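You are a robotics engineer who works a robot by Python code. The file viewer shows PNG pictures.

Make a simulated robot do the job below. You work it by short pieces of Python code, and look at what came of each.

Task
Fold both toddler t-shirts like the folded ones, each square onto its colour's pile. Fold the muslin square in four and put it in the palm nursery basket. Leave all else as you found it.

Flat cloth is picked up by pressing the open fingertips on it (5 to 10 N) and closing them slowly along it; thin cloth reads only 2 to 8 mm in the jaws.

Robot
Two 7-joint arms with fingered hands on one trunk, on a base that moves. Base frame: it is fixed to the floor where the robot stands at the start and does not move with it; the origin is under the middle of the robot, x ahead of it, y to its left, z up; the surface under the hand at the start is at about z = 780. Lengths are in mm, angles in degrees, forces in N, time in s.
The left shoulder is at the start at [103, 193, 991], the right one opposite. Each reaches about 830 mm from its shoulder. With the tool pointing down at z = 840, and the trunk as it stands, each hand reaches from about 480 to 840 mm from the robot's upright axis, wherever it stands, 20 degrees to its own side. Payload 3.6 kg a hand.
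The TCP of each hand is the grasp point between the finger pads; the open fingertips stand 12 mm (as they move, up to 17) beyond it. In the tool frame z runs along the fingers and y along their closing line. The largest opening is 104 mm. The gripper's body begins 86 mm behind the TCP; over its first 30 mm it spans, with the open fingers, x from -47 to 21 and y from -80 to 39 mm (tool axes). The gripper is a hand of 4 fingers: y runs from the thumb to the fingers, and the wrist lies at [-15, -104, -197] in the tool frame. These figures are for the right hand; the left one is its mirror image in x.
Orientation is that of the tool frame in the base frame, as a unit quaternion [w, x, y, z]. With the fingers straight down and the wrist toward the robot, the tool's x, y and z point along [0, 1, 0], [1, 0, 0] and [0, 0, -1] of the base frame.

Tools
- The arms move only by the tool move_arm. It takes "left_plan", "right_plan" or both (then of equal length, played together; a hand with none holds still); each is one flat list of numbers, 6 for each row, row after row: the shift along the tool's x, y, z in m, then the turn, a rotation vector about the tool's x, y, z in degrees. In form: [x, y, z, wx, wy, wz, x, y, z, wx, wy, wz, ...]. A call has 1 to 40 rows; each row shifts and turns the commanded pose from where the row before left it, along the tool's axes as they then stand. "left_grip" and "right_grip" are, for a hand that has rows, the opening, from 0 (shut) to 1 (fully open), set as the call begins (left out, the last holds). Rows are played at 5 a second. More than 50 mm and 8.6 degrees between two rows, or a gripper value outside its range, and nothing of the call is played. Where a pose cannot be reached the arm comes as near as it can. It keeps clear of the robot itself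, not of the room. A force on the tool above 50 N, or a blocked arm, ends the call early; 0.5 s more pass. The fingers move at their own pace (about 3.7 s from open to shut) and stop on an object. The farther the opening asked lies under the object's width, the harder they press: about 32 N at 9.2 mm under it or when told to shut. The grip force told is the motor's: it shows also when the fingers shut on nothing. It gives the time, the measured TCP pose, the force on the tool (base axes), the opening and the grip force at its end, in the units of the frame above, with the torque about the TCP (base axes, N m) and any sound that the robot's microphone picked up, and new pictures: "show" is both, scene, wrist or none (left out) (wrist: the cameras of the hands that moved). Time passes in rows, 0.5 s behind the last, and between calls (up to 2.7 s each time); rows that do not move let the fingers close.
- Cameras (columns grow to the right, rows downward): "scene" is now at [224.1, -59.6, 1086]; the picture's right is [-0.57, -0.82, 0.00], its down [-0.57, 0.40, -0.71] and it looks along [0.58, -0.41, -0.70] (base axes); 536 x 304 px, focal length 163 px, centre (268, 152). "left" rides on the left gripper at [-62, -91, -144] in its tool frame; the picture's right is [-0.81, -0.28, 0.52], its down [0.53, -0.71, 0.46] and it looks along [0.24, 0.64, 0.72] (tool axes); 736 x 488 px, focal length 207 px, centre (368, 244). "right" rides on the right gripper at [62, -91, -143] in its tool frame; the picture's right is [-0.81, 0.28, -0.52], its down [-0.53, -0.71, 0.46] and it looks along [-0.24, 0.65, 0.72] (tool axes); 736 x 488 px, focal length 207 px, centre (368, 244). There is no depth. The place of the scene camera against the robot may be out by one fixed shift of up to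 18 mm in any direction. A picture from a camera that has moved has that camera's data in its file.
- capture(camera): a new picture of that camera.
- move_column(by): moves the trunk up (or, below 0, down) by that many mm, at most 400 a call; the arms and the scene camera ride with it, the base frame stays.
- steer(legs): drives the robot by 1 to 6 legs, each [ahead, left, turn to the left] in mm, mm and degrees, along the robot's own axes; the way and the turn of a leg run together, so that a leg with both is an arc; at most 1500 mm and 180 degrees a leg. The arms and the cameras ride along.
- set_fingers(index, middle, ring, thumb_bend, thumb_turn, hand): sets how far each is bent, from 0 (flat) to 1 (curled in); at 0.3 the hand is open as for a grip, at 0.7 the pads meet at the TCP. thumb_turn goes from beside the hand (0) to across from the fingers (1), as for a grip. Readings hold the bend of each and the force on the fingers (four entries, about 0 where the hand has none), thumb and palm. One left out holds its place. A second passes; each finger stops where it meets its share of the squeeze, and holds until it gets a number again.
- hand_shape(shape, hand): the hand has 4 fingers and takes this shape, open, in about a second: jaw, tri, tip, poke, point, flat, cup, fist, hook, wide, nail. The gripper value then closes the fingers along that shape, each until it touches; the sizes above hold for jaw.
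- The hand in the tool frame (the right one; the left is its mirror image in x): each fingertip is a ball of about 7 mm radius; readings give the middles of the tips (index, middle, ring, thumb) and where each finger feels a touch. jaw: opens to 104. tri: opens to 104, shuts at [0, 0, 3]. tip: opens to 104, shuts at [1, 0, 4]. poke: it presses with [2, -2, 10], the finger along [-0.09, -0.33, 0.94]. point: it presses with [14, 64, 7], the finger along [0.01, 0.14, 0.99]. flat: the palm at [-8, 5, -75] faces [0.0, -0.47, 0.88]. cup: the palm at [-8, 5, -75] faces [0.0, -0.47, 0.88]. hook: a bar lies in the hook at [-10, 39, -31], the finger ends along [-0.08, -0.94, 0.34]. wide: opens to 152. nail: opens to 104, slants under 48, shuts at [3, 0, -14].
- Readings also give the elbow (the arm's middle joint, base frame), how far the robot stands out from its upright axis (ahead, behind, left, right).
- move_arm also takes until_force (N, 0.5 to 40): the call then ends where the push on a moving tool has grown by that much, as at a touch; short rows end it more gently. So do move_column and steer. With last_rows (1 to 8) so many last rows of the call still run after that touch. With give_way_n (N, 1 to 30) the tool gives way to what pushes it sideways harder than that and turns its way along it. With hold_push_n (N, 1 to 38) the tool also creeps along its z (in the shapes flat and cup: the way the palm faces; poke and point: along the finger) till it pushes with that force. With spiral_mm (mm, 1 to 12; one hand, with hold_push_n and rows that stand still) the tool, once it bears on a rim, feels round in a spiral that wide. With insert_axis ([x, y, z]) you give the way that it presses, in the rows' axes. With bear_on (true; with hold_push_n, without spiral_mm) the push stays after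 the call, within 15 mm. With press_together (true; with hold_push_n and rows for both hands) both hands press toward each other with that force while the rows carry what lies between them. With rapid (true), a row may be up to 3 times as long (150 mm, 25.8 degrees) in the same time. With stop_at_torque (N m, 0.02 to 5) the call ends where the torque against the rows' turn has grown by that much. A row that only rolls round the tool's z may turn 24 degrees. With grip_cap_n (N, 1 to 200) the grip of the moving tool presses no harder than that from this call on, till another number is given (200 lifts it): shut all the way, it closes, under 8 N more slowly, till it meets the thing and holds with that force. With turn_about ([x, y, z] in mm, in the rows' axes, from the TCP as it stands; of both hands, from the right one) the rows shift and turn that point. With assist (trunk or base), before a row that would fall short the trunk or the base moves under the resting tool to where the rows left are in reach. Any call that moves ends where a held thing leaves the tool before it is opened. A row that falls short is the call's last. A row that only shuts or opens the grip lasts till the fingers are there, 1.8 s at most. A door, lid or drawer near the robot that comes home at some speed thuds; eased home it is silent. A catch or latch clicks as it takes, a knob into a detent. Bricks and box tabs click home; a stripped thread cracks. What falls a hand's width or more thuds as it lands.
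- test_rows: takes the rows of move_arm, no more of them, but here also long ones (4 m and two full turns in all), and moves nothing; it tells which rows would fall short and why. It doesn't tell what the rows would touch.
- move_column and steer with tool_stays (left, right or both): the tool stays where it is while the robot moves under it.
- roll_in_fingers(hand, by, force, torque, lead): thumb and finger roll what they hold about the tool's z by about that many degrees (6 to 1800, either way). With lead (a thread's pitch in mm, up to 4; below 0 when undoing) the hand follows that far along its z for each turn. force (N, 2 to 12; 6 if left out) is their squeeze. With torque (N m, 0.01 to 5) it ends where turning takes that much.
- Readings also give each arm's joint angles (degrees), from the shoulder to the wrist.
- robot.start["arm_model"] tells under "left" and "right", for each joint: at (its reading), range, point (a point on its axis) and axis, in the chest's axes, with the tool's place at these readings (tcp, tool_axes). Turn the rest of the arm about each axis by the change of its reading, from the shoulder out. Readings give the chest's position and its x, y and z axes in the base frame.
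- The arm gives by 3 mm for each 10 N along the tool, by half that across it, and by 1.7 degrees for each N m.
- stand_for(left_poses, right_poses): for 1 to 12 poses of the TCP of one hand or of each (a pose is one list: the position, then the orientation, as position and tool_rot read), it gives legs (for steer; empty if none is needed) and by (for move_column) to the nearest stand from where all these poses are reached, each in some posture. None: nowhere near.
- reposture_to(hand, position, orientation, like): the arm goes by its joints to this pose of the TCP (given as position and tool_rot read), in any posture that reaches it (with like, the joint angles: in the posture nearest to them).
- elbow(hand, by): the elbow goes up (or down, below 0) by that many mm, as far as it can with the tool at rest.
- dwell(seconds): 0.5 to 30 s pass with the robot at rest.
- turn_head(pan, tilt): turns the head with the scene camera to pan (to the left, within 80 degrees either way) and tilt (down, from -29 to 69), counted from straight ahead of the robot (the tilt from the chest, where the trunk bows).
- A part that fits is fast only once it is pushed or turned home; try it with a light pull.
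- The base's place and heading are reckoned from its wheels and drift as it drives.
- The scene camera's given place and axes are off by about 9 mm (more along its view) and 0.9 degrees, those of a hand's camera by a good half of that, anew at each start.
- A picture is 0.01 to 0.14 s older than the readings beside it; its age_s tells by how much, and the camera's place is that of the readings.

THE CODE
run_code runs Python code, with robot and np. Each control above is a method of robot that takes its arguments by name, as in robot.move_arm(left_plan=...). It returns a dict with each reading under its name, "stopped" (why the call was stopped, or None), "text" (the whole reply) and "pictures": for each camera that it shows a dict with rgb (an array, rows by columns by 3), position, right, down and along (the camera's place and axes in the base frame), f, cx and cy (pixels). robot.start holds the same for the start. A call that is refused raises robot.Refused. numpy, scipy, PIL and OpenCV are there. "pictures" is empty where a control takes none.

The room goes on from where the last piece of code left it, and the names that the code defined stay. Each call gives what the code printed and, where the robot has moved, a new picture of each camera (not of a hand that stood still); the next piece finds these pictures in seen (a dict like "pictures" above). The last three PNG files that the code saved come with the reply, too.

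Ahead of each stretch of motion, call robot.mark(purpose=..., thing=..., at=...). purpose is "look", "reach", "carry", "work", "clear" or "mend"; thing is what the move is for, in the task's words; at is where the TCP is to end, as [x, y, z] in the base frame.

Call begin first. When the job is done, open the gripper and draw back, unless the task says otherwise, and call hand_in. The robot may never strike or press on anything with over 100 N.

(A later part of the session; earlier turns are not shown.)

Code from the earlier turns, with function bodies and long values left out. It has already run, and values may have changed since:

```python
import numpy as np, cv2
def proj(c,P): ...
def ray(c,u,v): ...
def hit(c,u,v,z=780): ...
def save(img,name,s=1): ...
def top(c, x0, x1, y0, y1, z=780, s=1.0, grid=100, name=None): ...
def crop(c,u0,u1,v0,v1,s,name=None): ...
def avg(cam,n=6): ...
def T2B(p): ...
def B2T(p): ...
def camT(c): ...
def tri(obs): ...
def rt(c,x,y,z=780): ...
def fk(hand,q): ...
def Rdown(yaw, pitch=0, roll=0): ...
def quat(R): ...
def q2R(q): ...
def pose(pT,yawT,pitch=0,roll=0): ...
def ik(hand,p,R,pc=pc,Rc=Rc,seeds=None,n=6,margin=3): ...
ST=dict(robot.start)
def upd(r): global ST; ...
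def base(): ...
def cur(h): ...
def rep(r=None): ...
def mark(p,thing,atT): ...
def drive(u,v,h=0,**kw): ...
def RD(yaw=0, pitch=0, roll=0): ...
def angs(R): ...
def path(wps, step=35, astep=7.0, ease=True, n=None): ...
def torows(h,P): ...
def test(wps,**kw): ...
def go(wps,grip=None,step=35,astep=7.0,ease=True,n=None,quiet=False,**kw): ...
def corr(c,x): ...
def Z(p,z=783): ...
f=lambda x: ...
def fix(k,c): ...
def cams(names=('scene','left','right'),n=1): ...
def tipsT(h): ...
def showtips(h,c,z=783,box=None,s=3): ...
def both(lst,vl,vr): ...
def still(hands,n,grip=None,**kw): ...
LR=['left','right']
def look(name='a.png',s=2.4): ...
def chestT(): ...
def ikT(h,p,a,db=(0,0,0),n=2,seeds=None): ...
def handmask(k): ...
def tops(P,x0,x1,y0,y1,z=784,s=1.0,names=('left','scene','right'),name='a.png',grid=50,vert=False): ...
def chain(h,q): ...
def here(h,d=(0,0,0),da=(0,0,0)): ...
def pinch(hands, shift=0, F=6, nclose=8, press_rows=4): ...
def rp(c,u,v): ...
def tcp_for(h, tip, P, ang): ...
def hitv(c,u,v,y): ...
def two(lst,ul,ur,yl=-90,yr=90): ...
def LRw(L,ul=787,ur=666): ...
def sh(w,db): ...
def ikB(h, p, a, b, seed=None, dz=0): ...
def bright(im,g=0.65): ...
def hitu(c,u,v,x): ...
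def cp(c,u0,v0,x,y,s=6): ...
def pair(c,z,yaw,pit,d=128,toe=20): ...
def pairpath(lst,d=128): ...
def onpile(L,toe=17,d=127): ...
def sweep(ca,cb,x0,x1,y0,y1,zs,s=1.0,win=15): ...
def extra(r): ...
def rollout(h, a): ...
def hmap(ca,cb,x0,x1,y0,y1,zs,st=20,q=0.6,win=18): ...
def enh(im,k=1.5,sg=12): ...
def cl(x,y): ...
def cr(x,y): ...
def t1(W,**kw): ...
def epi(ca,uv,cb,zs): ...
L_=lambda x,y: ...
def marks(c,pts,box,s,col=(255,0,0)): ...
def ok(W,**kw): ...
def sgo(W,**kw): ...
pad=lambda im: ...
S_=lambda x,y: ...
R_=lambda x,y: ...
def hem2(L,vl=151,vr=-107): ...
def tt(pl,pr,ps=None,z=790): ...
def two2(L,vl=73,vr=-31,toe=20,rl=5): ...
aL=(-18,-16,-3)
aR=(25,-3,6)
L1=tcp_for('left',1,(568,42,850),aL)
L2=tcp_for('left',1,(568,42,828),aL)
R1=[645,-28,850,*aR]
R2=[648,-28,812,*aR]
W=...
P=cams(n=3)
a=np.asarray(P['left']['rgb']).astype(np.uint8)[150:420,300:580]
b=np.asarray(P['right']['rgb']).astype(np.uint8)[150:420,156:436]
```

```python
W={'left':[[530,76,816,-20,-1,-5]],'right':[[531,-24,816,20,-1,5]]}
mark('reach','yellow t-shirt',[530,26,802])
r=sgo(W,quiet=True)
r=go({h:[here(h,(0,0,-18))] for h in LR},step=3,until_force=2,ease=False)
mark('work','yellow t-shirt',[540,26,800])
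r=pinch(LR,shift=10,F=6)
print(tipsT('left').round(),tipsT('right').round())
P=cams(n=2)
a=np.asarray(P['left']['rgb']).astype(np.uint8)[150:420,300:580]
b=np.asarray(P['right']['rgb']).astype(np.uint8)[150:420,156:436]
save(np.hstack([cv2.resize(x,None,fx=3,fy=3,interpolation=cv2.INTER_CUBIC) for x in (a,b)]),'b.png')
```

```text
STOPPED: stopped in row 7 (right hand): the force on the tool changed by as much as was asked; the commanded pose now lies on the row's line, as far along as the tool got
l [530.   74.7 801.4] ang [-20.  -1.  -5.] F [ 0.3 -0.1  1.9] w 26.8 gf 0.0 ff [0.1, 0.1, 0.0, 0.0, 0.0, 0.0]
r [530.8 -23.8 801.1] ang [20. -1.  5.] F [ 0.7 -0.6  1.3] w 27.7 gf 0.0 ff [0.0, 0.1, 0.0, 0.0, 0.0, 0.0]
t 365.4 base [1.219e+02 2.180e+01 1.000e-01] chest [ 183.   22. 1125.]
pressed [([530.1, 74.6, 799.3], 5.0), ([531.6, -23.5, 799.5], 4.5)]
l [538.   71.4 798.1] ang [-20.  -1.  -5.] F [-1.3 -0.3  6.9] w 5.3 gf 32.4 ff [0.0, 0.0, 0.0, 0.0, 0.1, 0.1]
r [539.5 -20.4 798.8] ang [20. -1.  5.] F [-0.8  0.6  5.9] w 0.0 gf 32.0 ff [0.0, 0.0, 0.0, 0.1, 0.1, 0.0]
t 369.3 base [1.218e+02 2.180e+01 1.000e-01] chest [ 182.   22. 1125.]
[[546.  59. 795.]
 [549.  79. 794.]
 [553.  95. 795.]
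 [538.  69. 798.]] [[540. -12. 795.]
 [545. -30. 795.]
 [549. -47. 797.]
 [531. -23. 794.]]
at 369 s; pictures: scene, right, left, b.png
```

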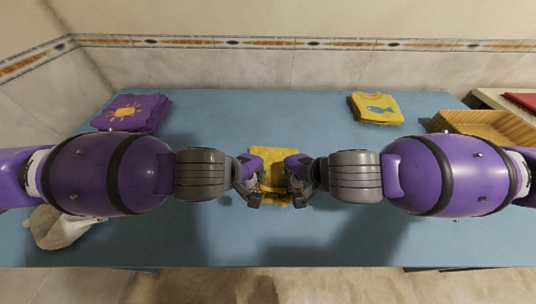

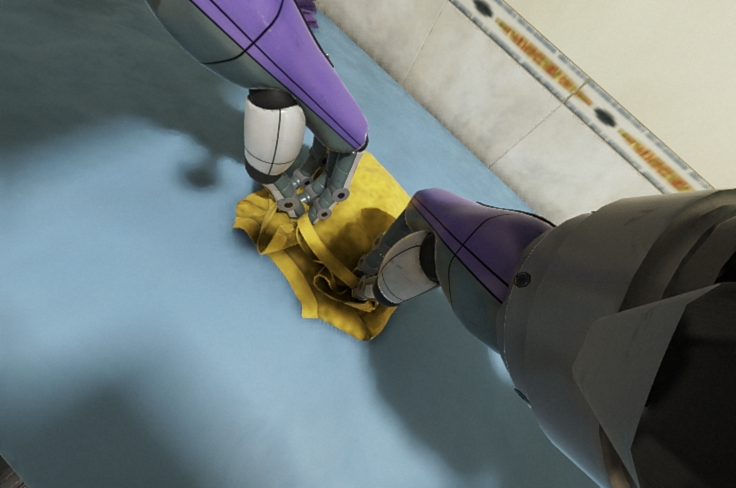

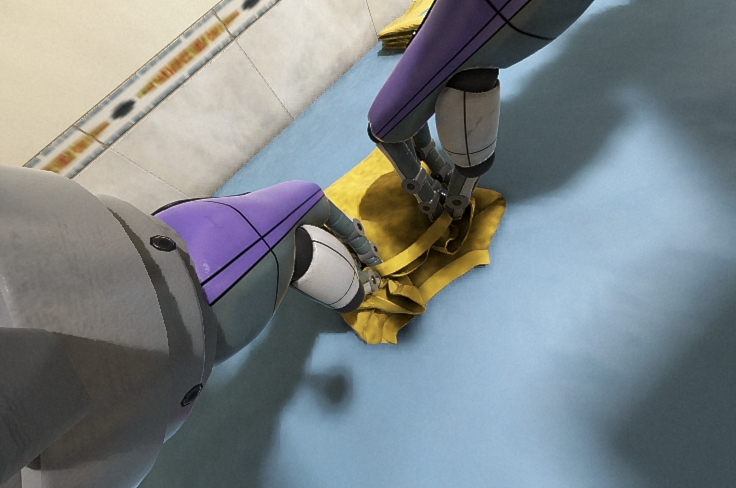

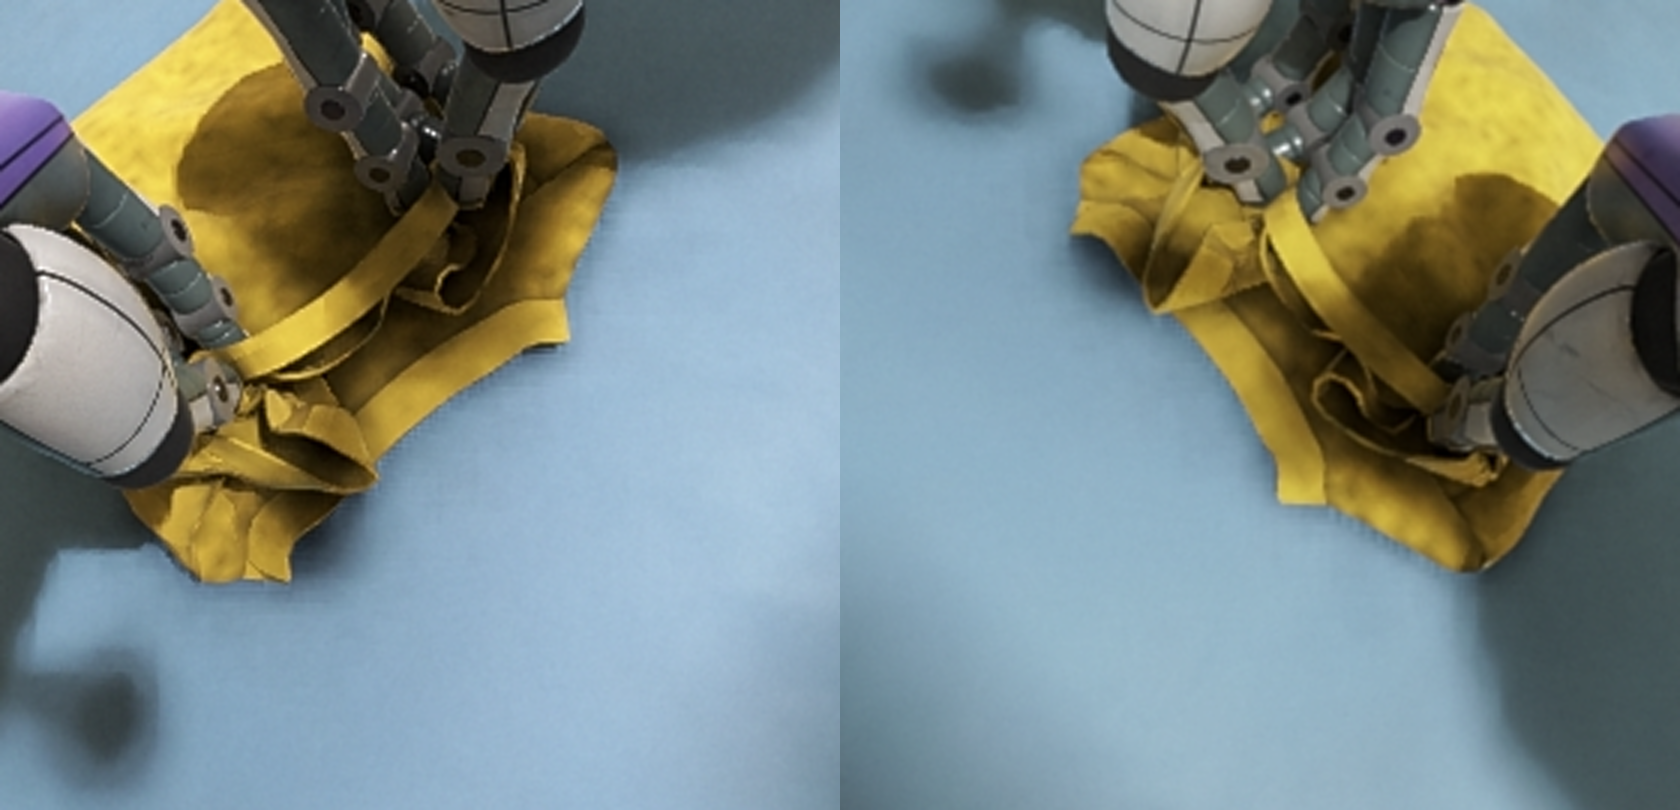

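```python
mark('carry','yellow t-shirt',[540,26,825])
r=go({h:[here(h,(2,0,27))] for h in LR},step=10)
P=cams(n=2)
a=np.asarray(P['left']['rgb']).astype(np.uint8)[150:420,300:580]
b=np.asarray(P['right']['rgb']).astype(np.uint8)[150:420,156:436]
save(np.hstack([cv2.resize(x,None,fx=3,fy=3,interpolation=cv2.INTER_CUBIC) for x in (a,b)]),'b.png')
tops(P,450,720,-100,150,z=790,s=2,name='a.png')
```

```text
l [540.9  71.1 822.8] ang [-20.  -1.  -5.] F [ 0.4  0.  -0.1] w 2.5 gf 31.5 ff [0.0, 0.0, 0.0, 0.1, 0.0, 0.0]
r [542.  -20.6 823.6] ang [20. -1.  5.] F [ 0.4 -0.5  0. ] w 0.0 gf 32.0 ff [0.0, 0.1, 0.1, 0.0, 0.1, 0.1]
t 370.9 base [1.219e+02 2.180e+01 1.000e-01] chest [ 183.   22. 1125.]
at 371 s; pictures: scene, right, left, b.png, a.png
```

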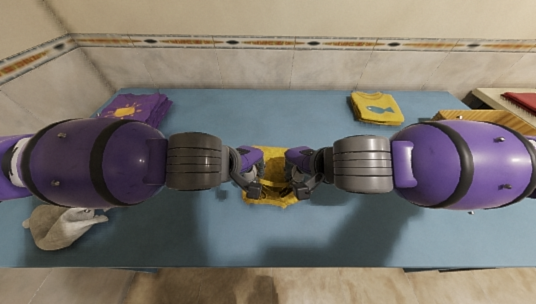

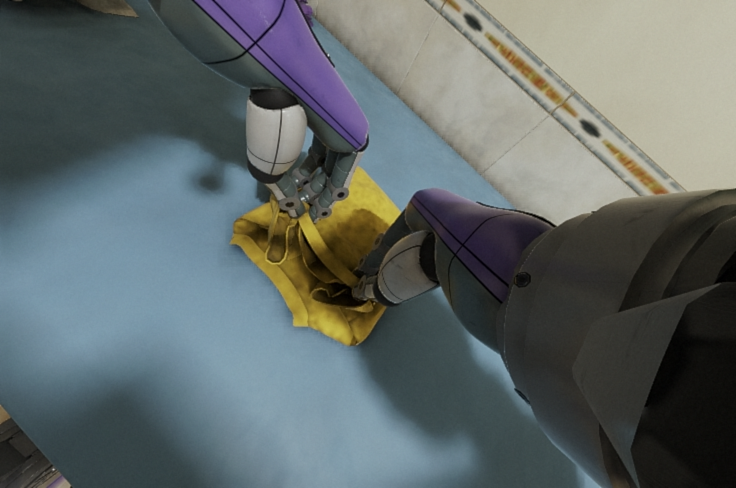

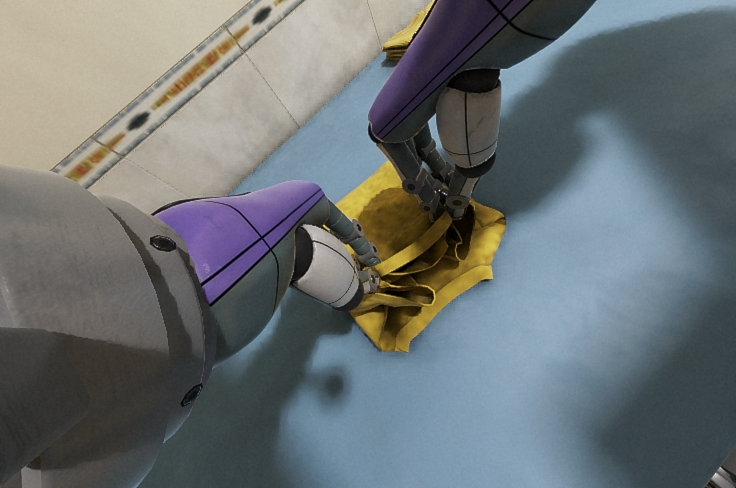

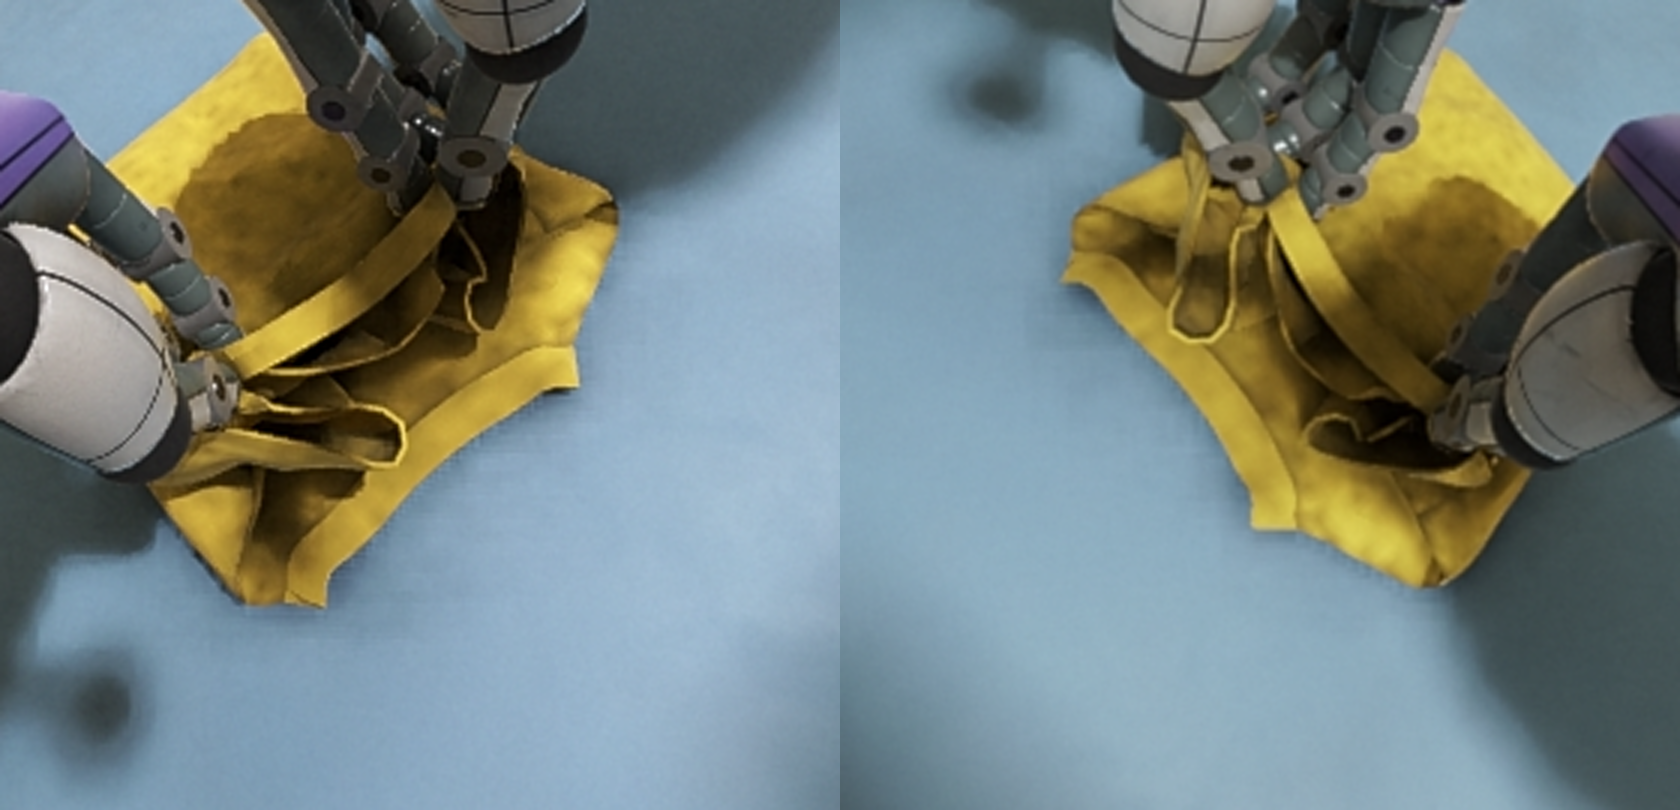

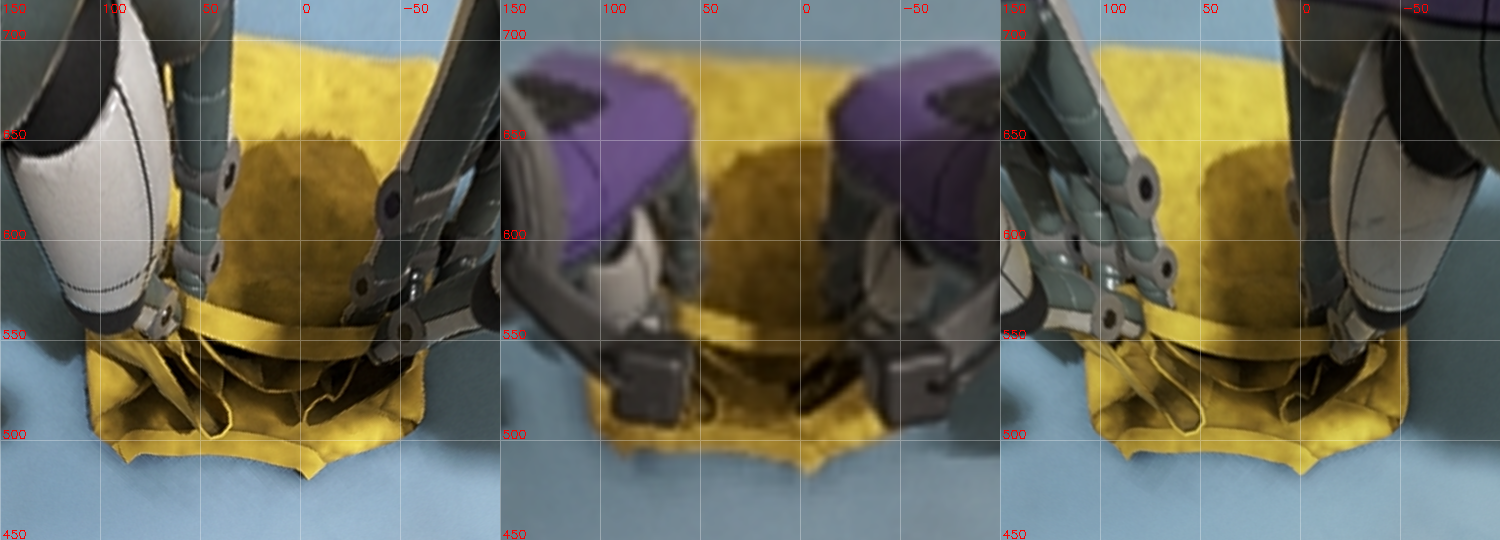

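```python
mark('mend','yellow t-shirt',[520,26,812])
# fingers (middle tip) stay at the same spot of the hem, thumbs swing out past the shoulder edge
def tcp_mid(P,ang,h,y):
    t=np.array([11 if h=='left' else -11,y,4.0]);return list(np.array(P,float)-RD(*ang)@t)+list(ang)
FL=(549,83);FR=(546,-33)
W={'left':[tcp_mid((*FL,806),(-22,-6,-5),'left',5)],'right':[tcp_mid((*FR,806),(22,-6,5),'right',5)]}
r=sgo(W,step=10,quiet=True)
W={'left':[tcp_mid((*FL,804),(-22,-12,-5),'left',30)],'right':[tcp_mid((*FR,804),(20,-12,5),'right',30)]}
r=sgo(W,grip=0.44,n=8,ease=False)
print(tipsT('left').round(),tipsT('right').round())
P=cams(n=2)
a=np.asarray(P['left']['rgb']).astype(np.uint8)[130:400,300:580]
b=np.asarray(P['right']['rgb']).astype(np.uint8)[130:400,156:436]
save(np.hstack([cv2.resize(x,None,fx=3,fy=3,interpolation=cv2.INTER_CUBIC) for x in (a,b)]),'b.png')
tops(P,450,720,-100,150,z=790,s=2,name='a.png')
```

```text
l [519.   83.7 814.3] ang [-22. -12.  -5.] F [ 0.6 -0.5  0. ] w 45.4 gf 0.1 ff [0.1, 0.0, 0.0, 0.0, 0.0, 0.0]
r [515.1 -32.2 814.4] ang [ 20. -12.   5.] F [ 0.7 -0.4 -0.3] w 46.0 gf 0.1 ff [0.1, 0.0, 0.0, 0.0, 0.0, 0.0]
t 374.7 base [1.219e+02 2.180e+01 1.000e-01] chest [ 183.   22. 1125.]
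[[543.  67. 804.]
 [549.  83. 804.]
 [557.  99. 805.]
 [491.  94. 818.]] [[540. -16. 804.]
 [545. -32. 803.]
 [551. -47. 806.]
 [486. -42. 818.]]
at 377 s; pictures: scene, right, left, b.png, a.png
```

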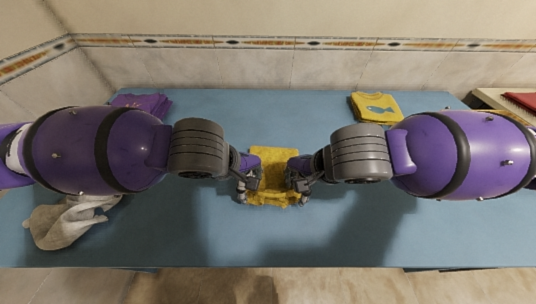

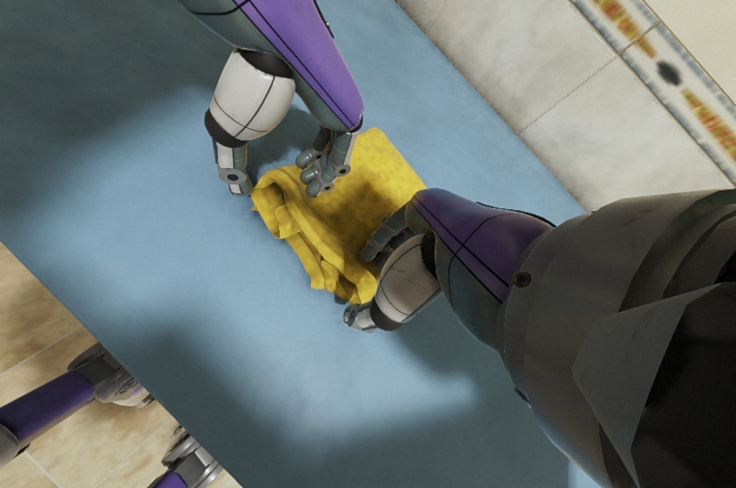

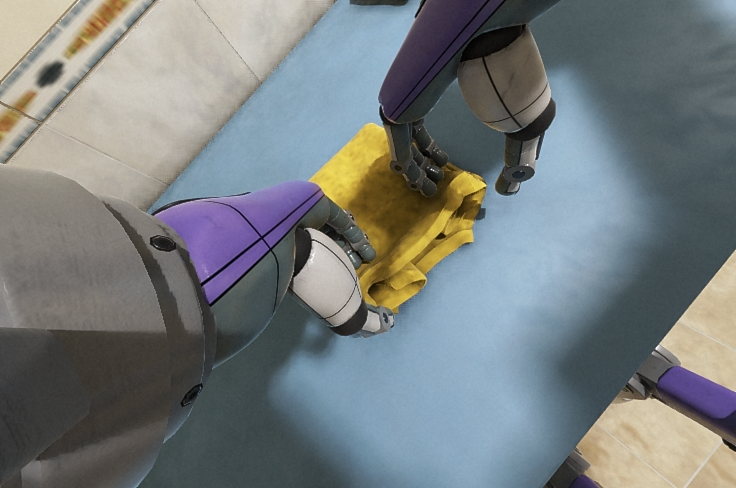

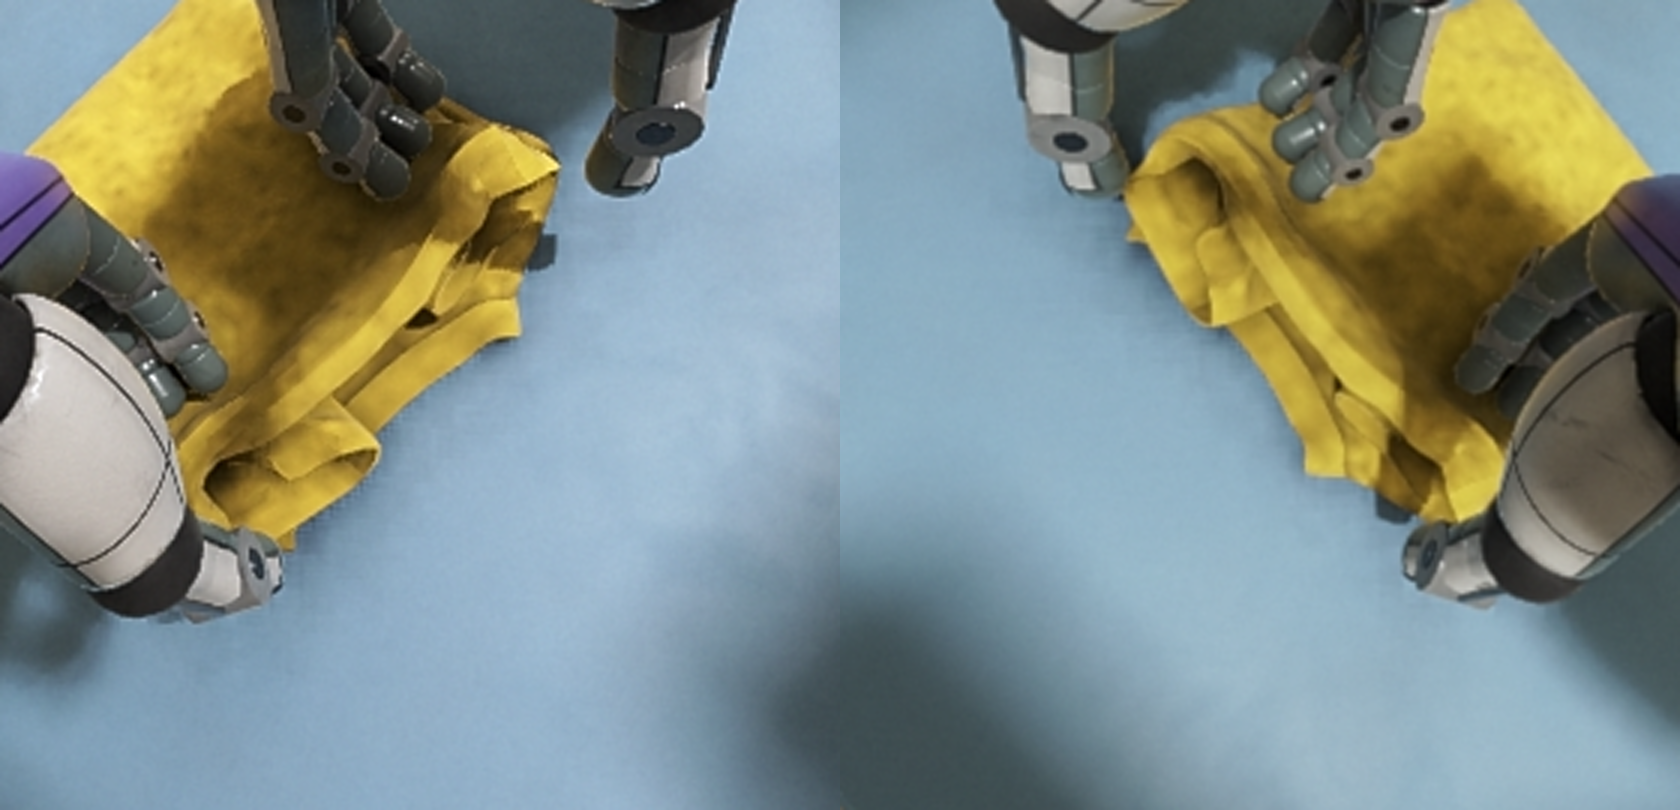

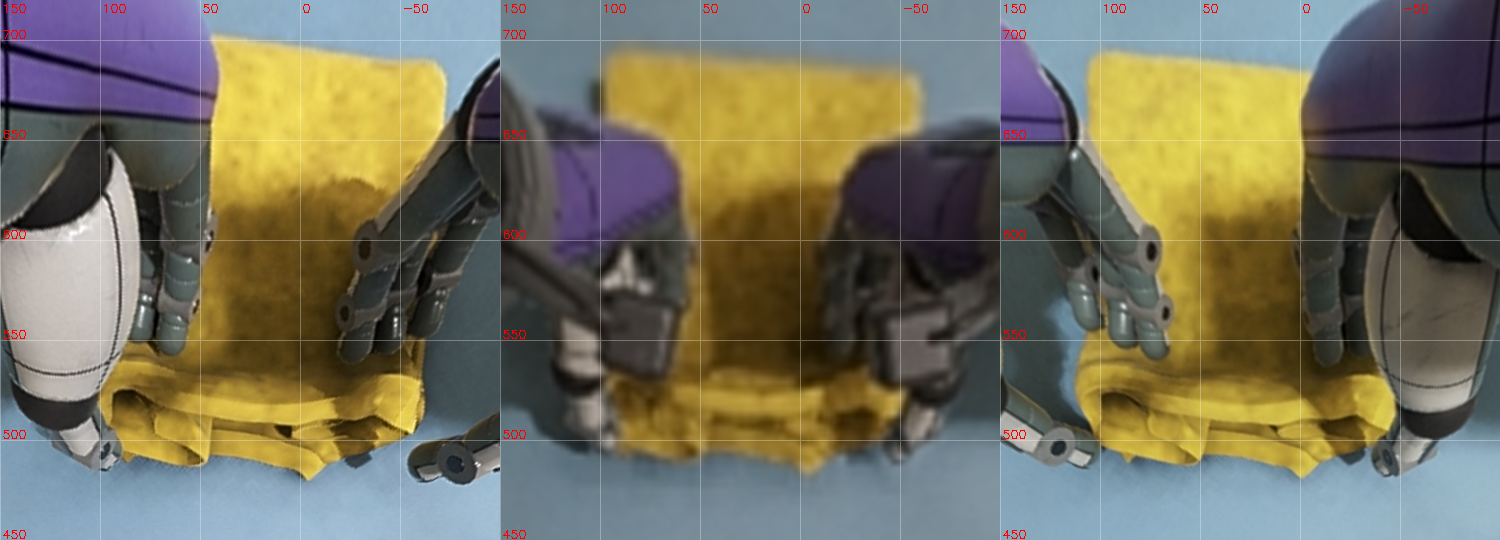

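```python
W={'left':[tcp_for('left',1,(545,83,803),(-22,7,-5))],'right':[tcp_for('right',1,(544,-32,803),(20,7,5))]}
print(W)
r=sgo(W,astep=5,quiet=True)
print(tipsT('left').round(),tipsT('right').round())
r=go({h:[here(h,(0,0,-14))] for h in LR},step=3,until_force=2,ease=False)
print(tipsT('left').round(),tipsT('right').round())
P=cams(n=2)
a=np.asarray(P['left']['rgb']).astype(np.uint8)[130:400,300:580]
b=np.asarray(P['right']['rgb']).astype(np.uint8)[130:400,156:436]
save(np.hstack([cv2.resize(x,None,fx=3,fy=3,interpolation=cv2.INTER_CUBIC) for x in (a,b)]),'b.png')
```

```text
{'left': [[np.float64(513.2514758250115), np.float64(84.55238773875503), np.float64(803.7754385976571), -22, 7, -5]], 'right': [[np.float64(512.0047781720447), np.float64(-33.35538442975798), np.float64(804.6549058062311), 20, 7, 5]]}
[[539.  67. 804.]
 [545.  83. 803.]
 [552. 100. 804.]
 [485.  95. 798.]] [[539. -17. 805.]
 [545. -32. 803.]
 [550. -48. 806.]
 [484. -43. 798.]]
STOPPED: stopped in row 4 (left hand): the force on the tool changed by as much as was asked; the commanded pose now lies on the row's line, as far along as the tool got
l [512.9  84.3 797.5] ang [-22.   7.  -5.] F [ 0.6 -0.2  1.8] w 45.6 gf 0.0 ff [0.0, 0.0, 0.0, 0.0, 0.1, 0.1]
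r [512.4 -34.  798.6] ang [20.  7.  5.] F [ 0.2 -0.2  1. ] w 46.2 gf 0.0 ff [0.0, 0.0, 0.0, 0.0, 0.0, 0.0]
t 384.2 base [1.219e+02 2.180e+01 1.000e-01] chest [ 183.   22. 1125.]
[[538.  67. 797.]
 [545.  83. 796.]
 [552.  99. 797.]
 [485.  95. 791.]] [[539. -18. 798.]
 [544. -33. 797.]
 [550. -49. 800.]
 [484. -44. 792.]]
at 385 s; pictures: scene, right, left, b.png
```

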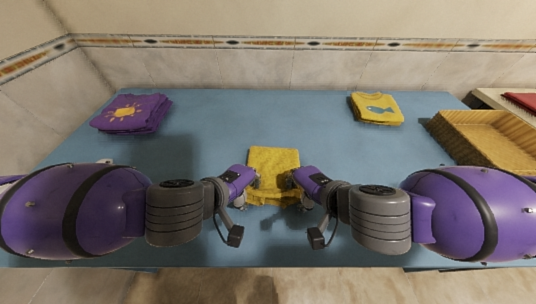

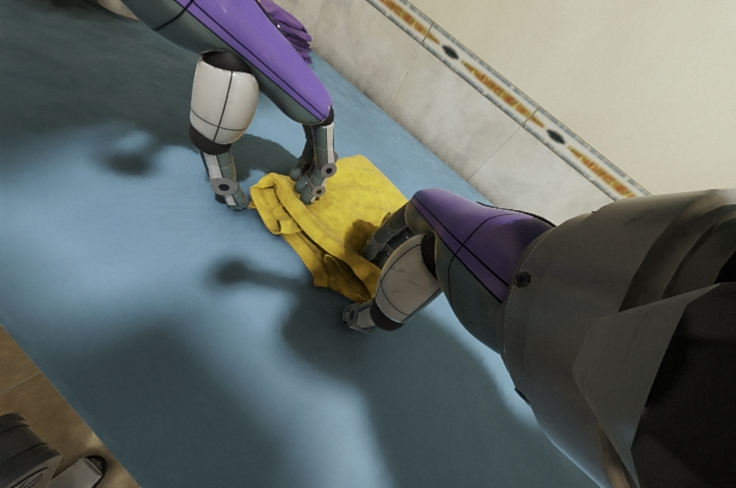

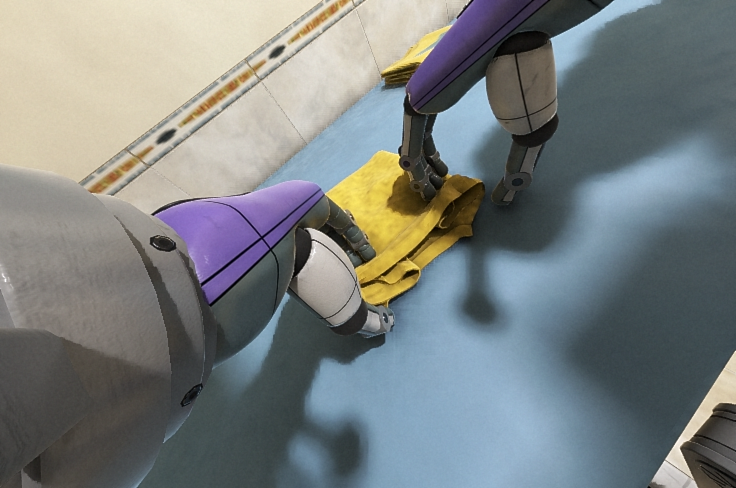

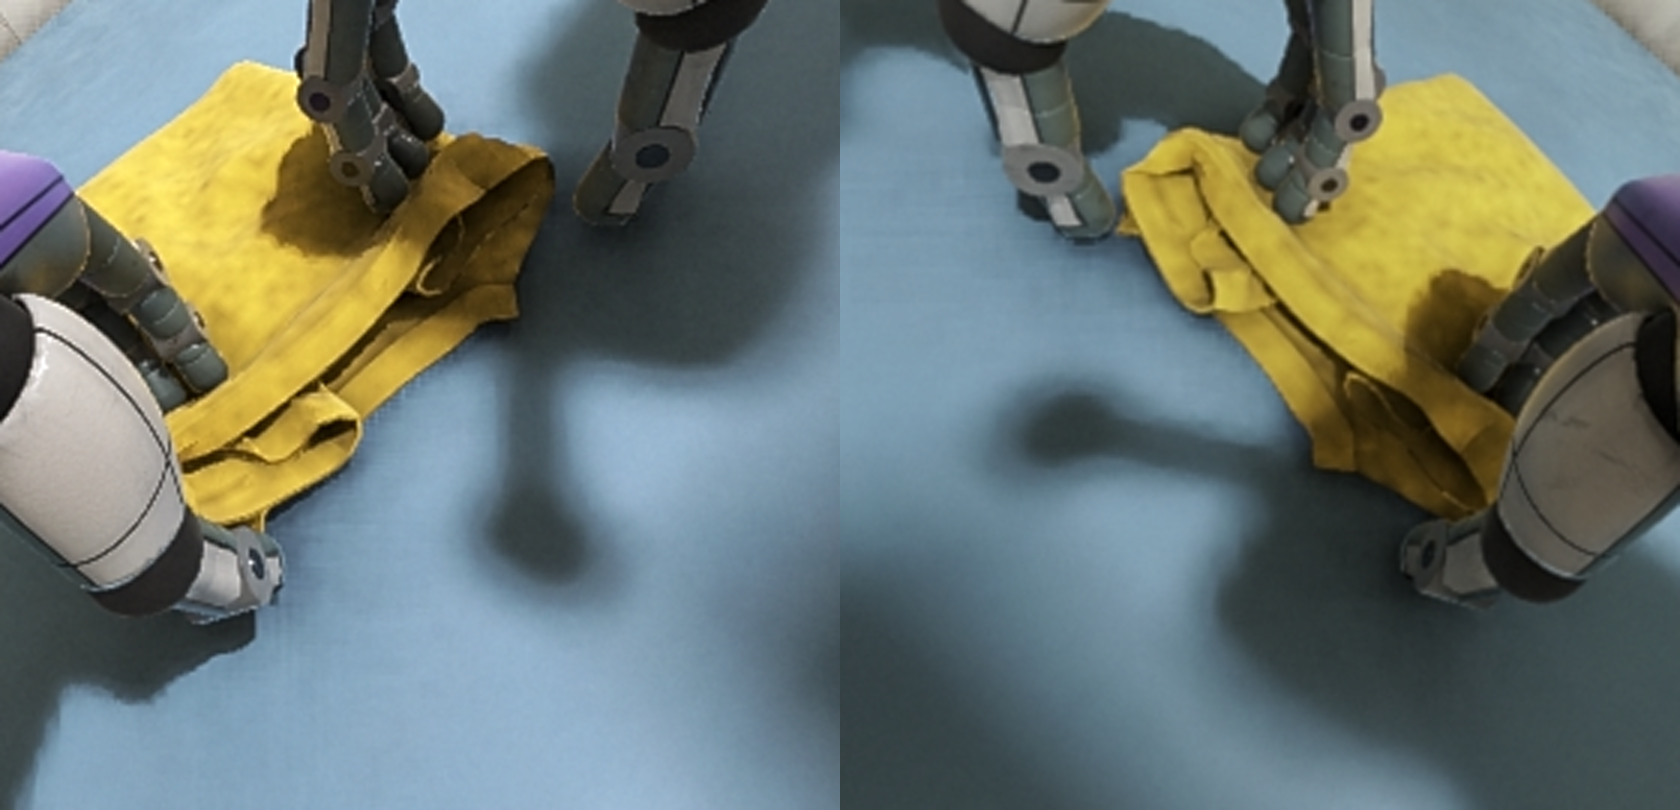

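```python
mark('work','yellow t-shirt',[535,26,797])
r=robot.move_arm(left_plan=[0.0]*24,right_plan=[0.0]*24,hold_push_n=6);upd(r)
print(tipsT('left').round(1),tipsT('right').round(1),ST['left_contact_force'],ST['right_contact_force'])
W={}
for h in LR:
    t=tipsT(h)[1];a=angs(cur(h)[1]);a=(a[0],12,a[2])
    w=tcp_mid(t+np.array([-3,0,-1.5]),a,h,6);W[h]=[w]
Pp=path(W,n=8,ease=False)
a={h+'_plan':torows(h,Pp[h]).ravel().tolist()+[0.0]*18 for h in LR}
r=robot.move_arm(**a,left_grip=0.0,right_grip=0.0,hold_push_n=6);rep(r)
print(tipsT('left').round(),tipsT('right').round())
P=cams(n=2)
a=np.asarray(P['left']['rgb']).astype(np.uint8)[130:400,300:580]
b=np.asarray(P['right']['rgb']).astype(np.uint8)[130:400,156:436]
save(np.hstack([cv2.resize(x,None,fx=3,fy=3,interpolation=cv2.INTER_CUBIC) for x in (a,b)]),'b.png')
```

```text
[[539.2  66.5 795.7]
 [545.4  82.6 795.3]
 [552.7  99.1 796.3]
 [485.8  94.8 789.8]] [[538.7 -17.9 795.2]
 [544.6 -32.6 794.7]
 [549.9 -48.7 797.7]
 [484.4 -43.9 789.4]] [0.5, -0.4, 4.2] [-0.3, -1.2, 4.5]
l [531.5  75.2 798.1] ang [-22.  12.  -5.] F [ 0.4 -1.7  5.2] w 0.0 gf 32.4 ff [0.1, 0.0, 0.0, 0.0, 0.0, 0.0]
r [531.1 -24.1 798.1] ang [20. 12.  5.] F [-0.2  0.7  5.1] w 0.0 gf 32.3 ff [0.0, 0.0, 0.0, 0.0, 0.0, 0.0]
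t 388.8 base [1.219e+02 2.180e+01 1.000e-01] chest [ 182.   22. 1125.]
[[533.  66. 796.]
 [542.  85. 795.]
 [543. 101. 796.]
 [520.  78. 792.]] [[533. -16. 795.]
 [541. -33. 795.]
 [541. -50. 796.]
 [522. -27. 791.]]
at 390 s; pictures: scene, right, left, b.png
```

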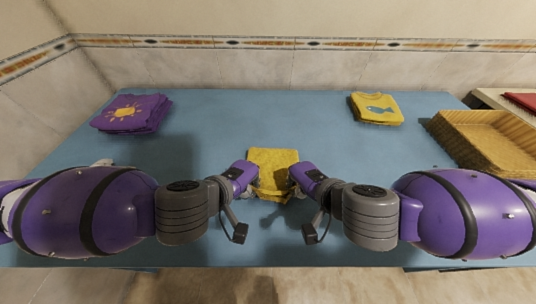

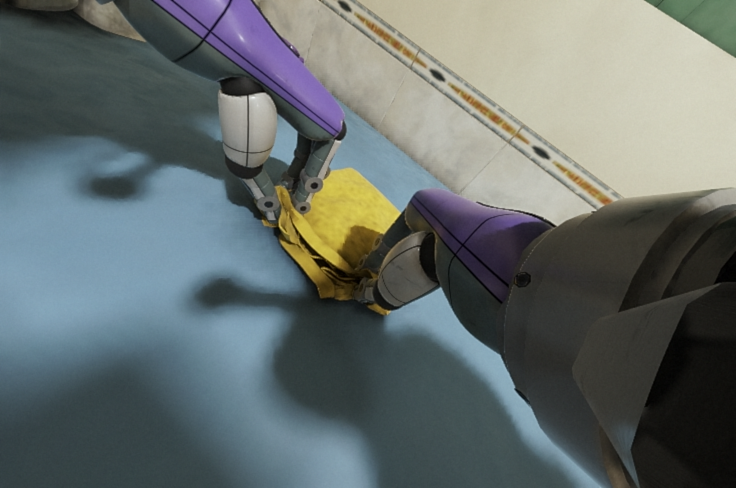

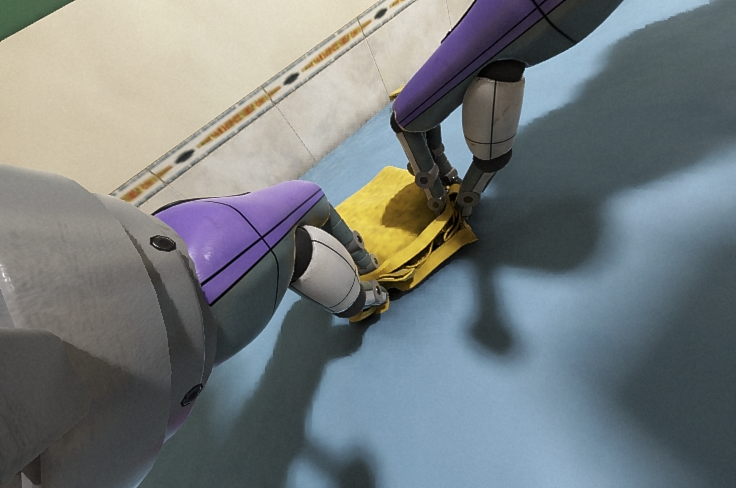

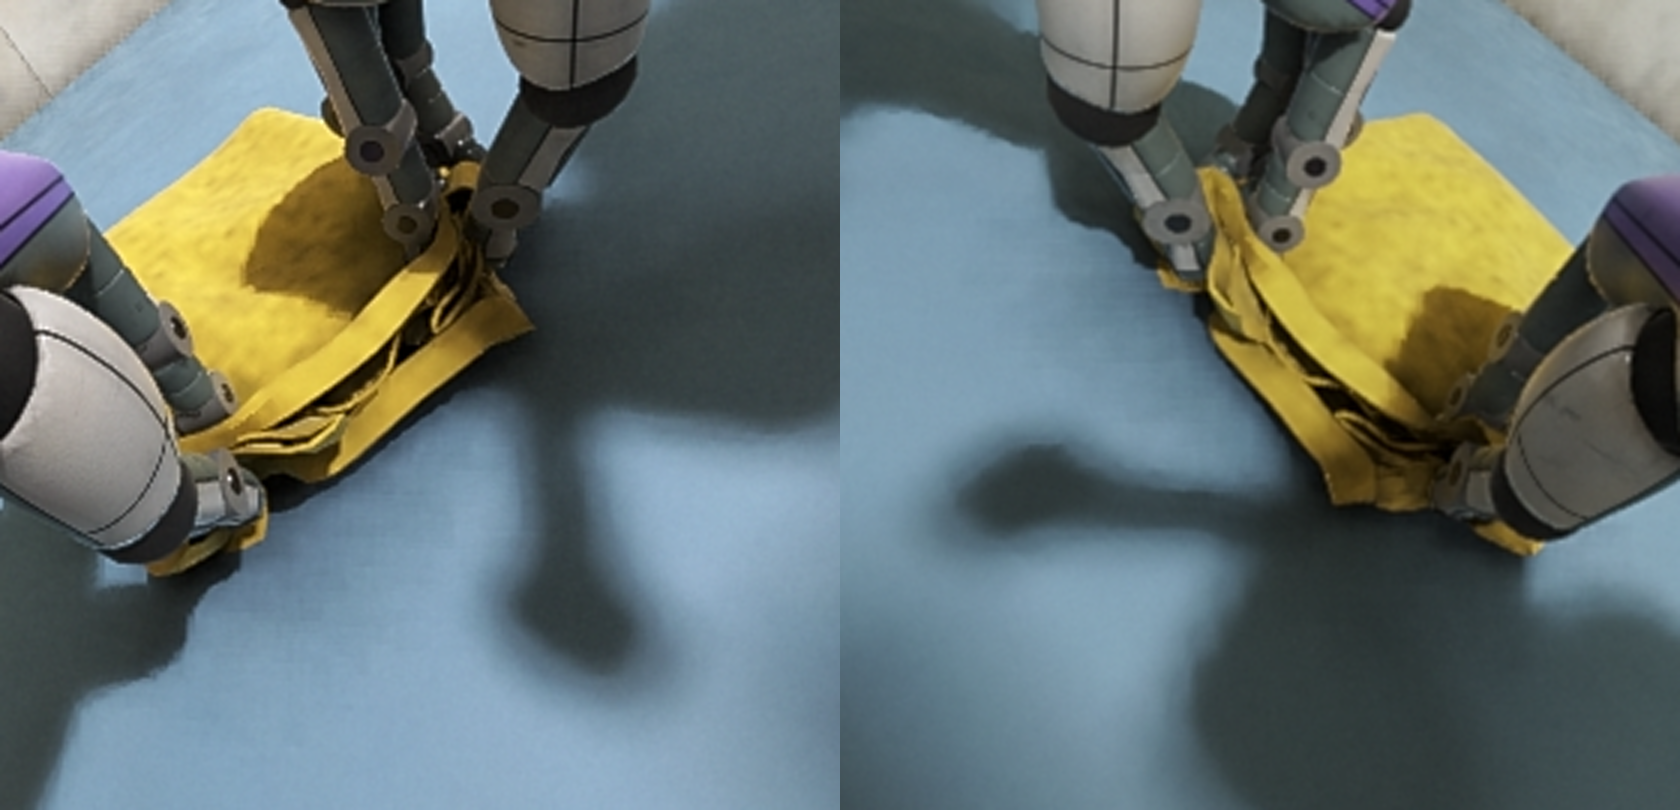

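```python
mark('carry','yellow t-shirt',[550,26,850])
r=sgo({'left':[[537,77,822,-22,8,-5],[548,77,850,-21,0,-5]],'right':[[537,-25,822,20,8,5],[548,-25,850,20,0,5]]},step=14,astep=4)
P=cams(n=2)
a=np.asarray(P['left']['rgb']).astype(np.uint8)[130:400,300:580]
b=np.asarray(P['right']['rgb']).astype(np.uint8)[130:400,156:436]
save(np.hstack([cv2.resize(x,None,fx=3,fy=3,interpolation=cv2.INTER_CUBIC) for x in (a,b)]),'b.png')
```

```text
l [548.3  77.4 847. ] ang [-21.  -0.  -5.] F [ 0.4 -0.6 -0.3] w 0.0 gf 32.3 ff [0.0, 0.0, 0.0, 0.0, 0.1, 0.0]
r [547.8 -25.3 847.6] ang [20. -0.  5.] F [ 0.3 -0.  -0.1] w 0.0 gf 31.4 ff [0.0, 0.0, 0.0, 0.0, 0.0, 0.0]
t 391.7 base [1.219e+02 2.180e+01 1.000e-01] chest [ 183.   22. 1125.]
at 392 s; pictures: scene, right, left, b.png
```

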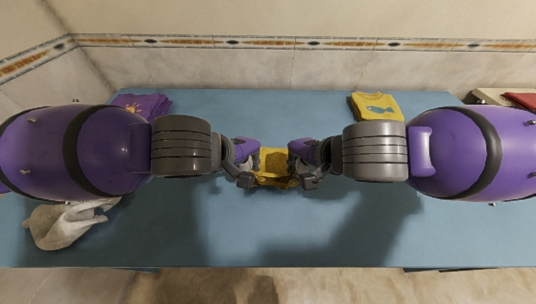

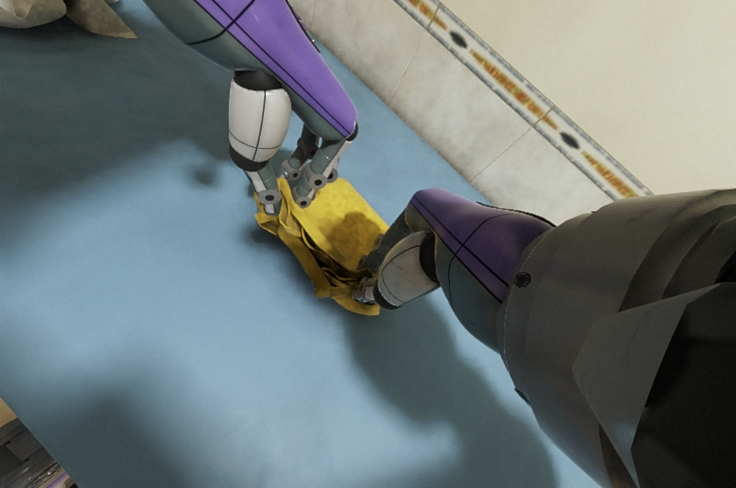

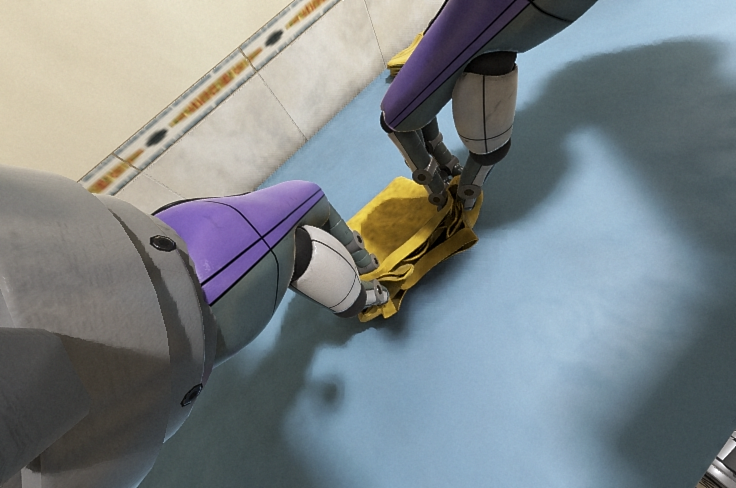

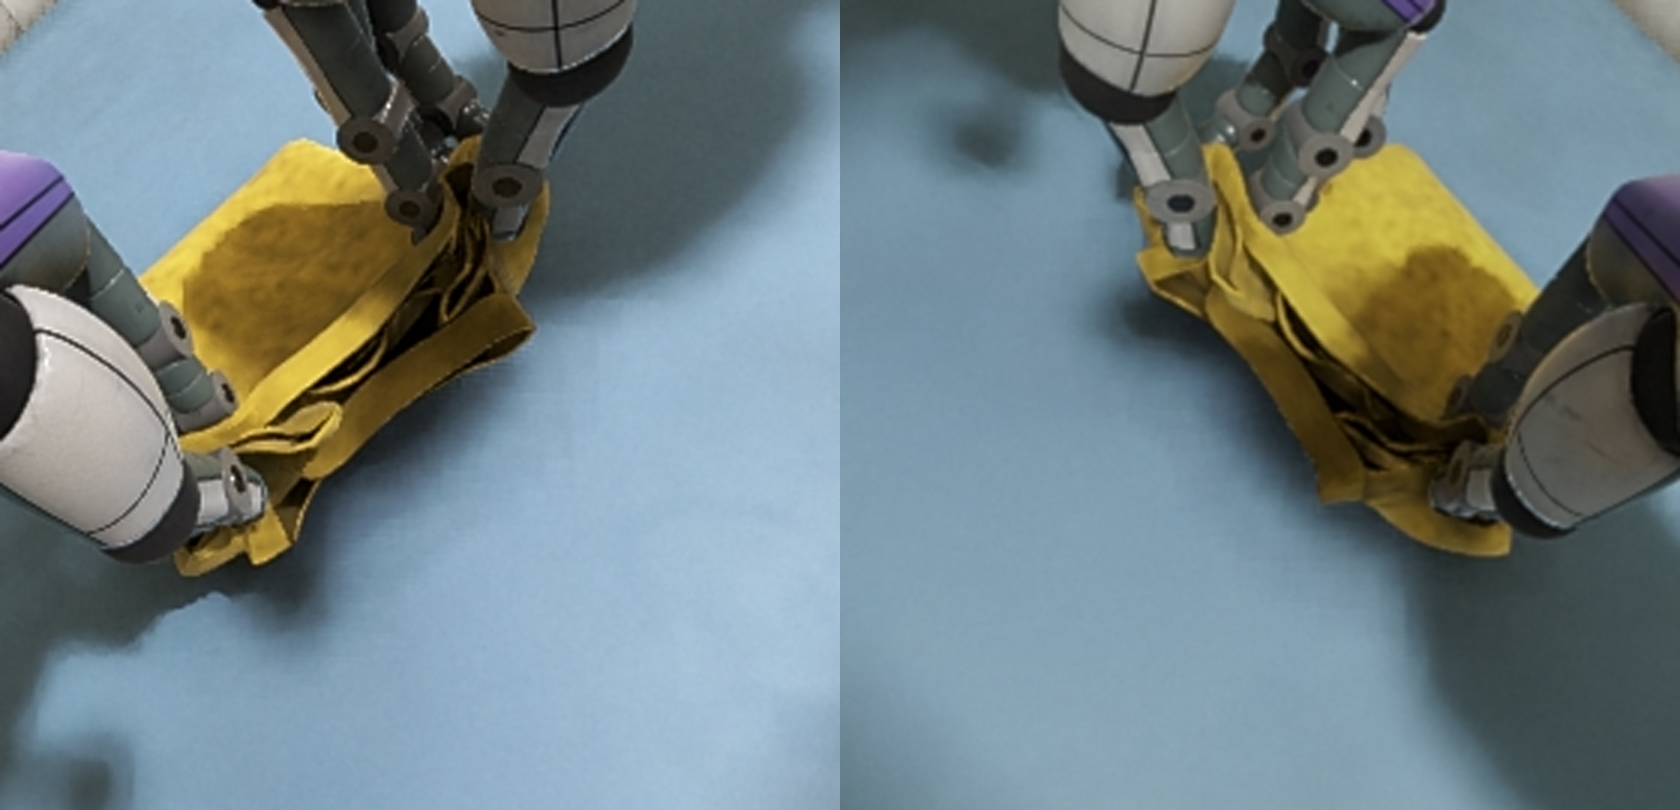

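```python
mark('carry','yellow t-shirt',[655,26,1020])
r=sgo(two2([[585,905,-3],[635,960,-5],[650,1020,-5]],vl=77,vr=-25),step=22,astep=4)
P=cams(n=2)
a=np.asarray(P['left']['rgb']).astype(np.uint8)[160:460,270:570]
b=np.asarray(P['right']['rgb']).astype(np.uint8)[160:460,166:466]
save(np.hstack([cv2.resize(x,None,fx=2.7,fy=2.7,interpolation=cv2.INTER_CUBIC) for x in (a,b)]),'b.png')
crop(P['scene'],200,440,70,230,5,'a.png');
```

```text
l [ 649.5   77.1 1020.7] ang [-20.  -5.  -5.] F [ 0.4 -0.6 -0.3] w 0.0 gf 31.5 ff [0.1, 0.0, 0.1, 0.1, 0.0, 0.0]
r [ 650.4  -24.8 1021.2] ang [20. -5.  5.] F [ 0.2  0.3 -0.1] w 0.0 gf 31.9 ff [0.0, 0.1, 0.1, 0.0, 0.1, 0.0]
t 394.6 base [1.219e+02 2.180e+01 1.000e-01] chest [ 183.   22. 1126.]
at 395 s; pictures: scene, right, left, b.png, a.png
```

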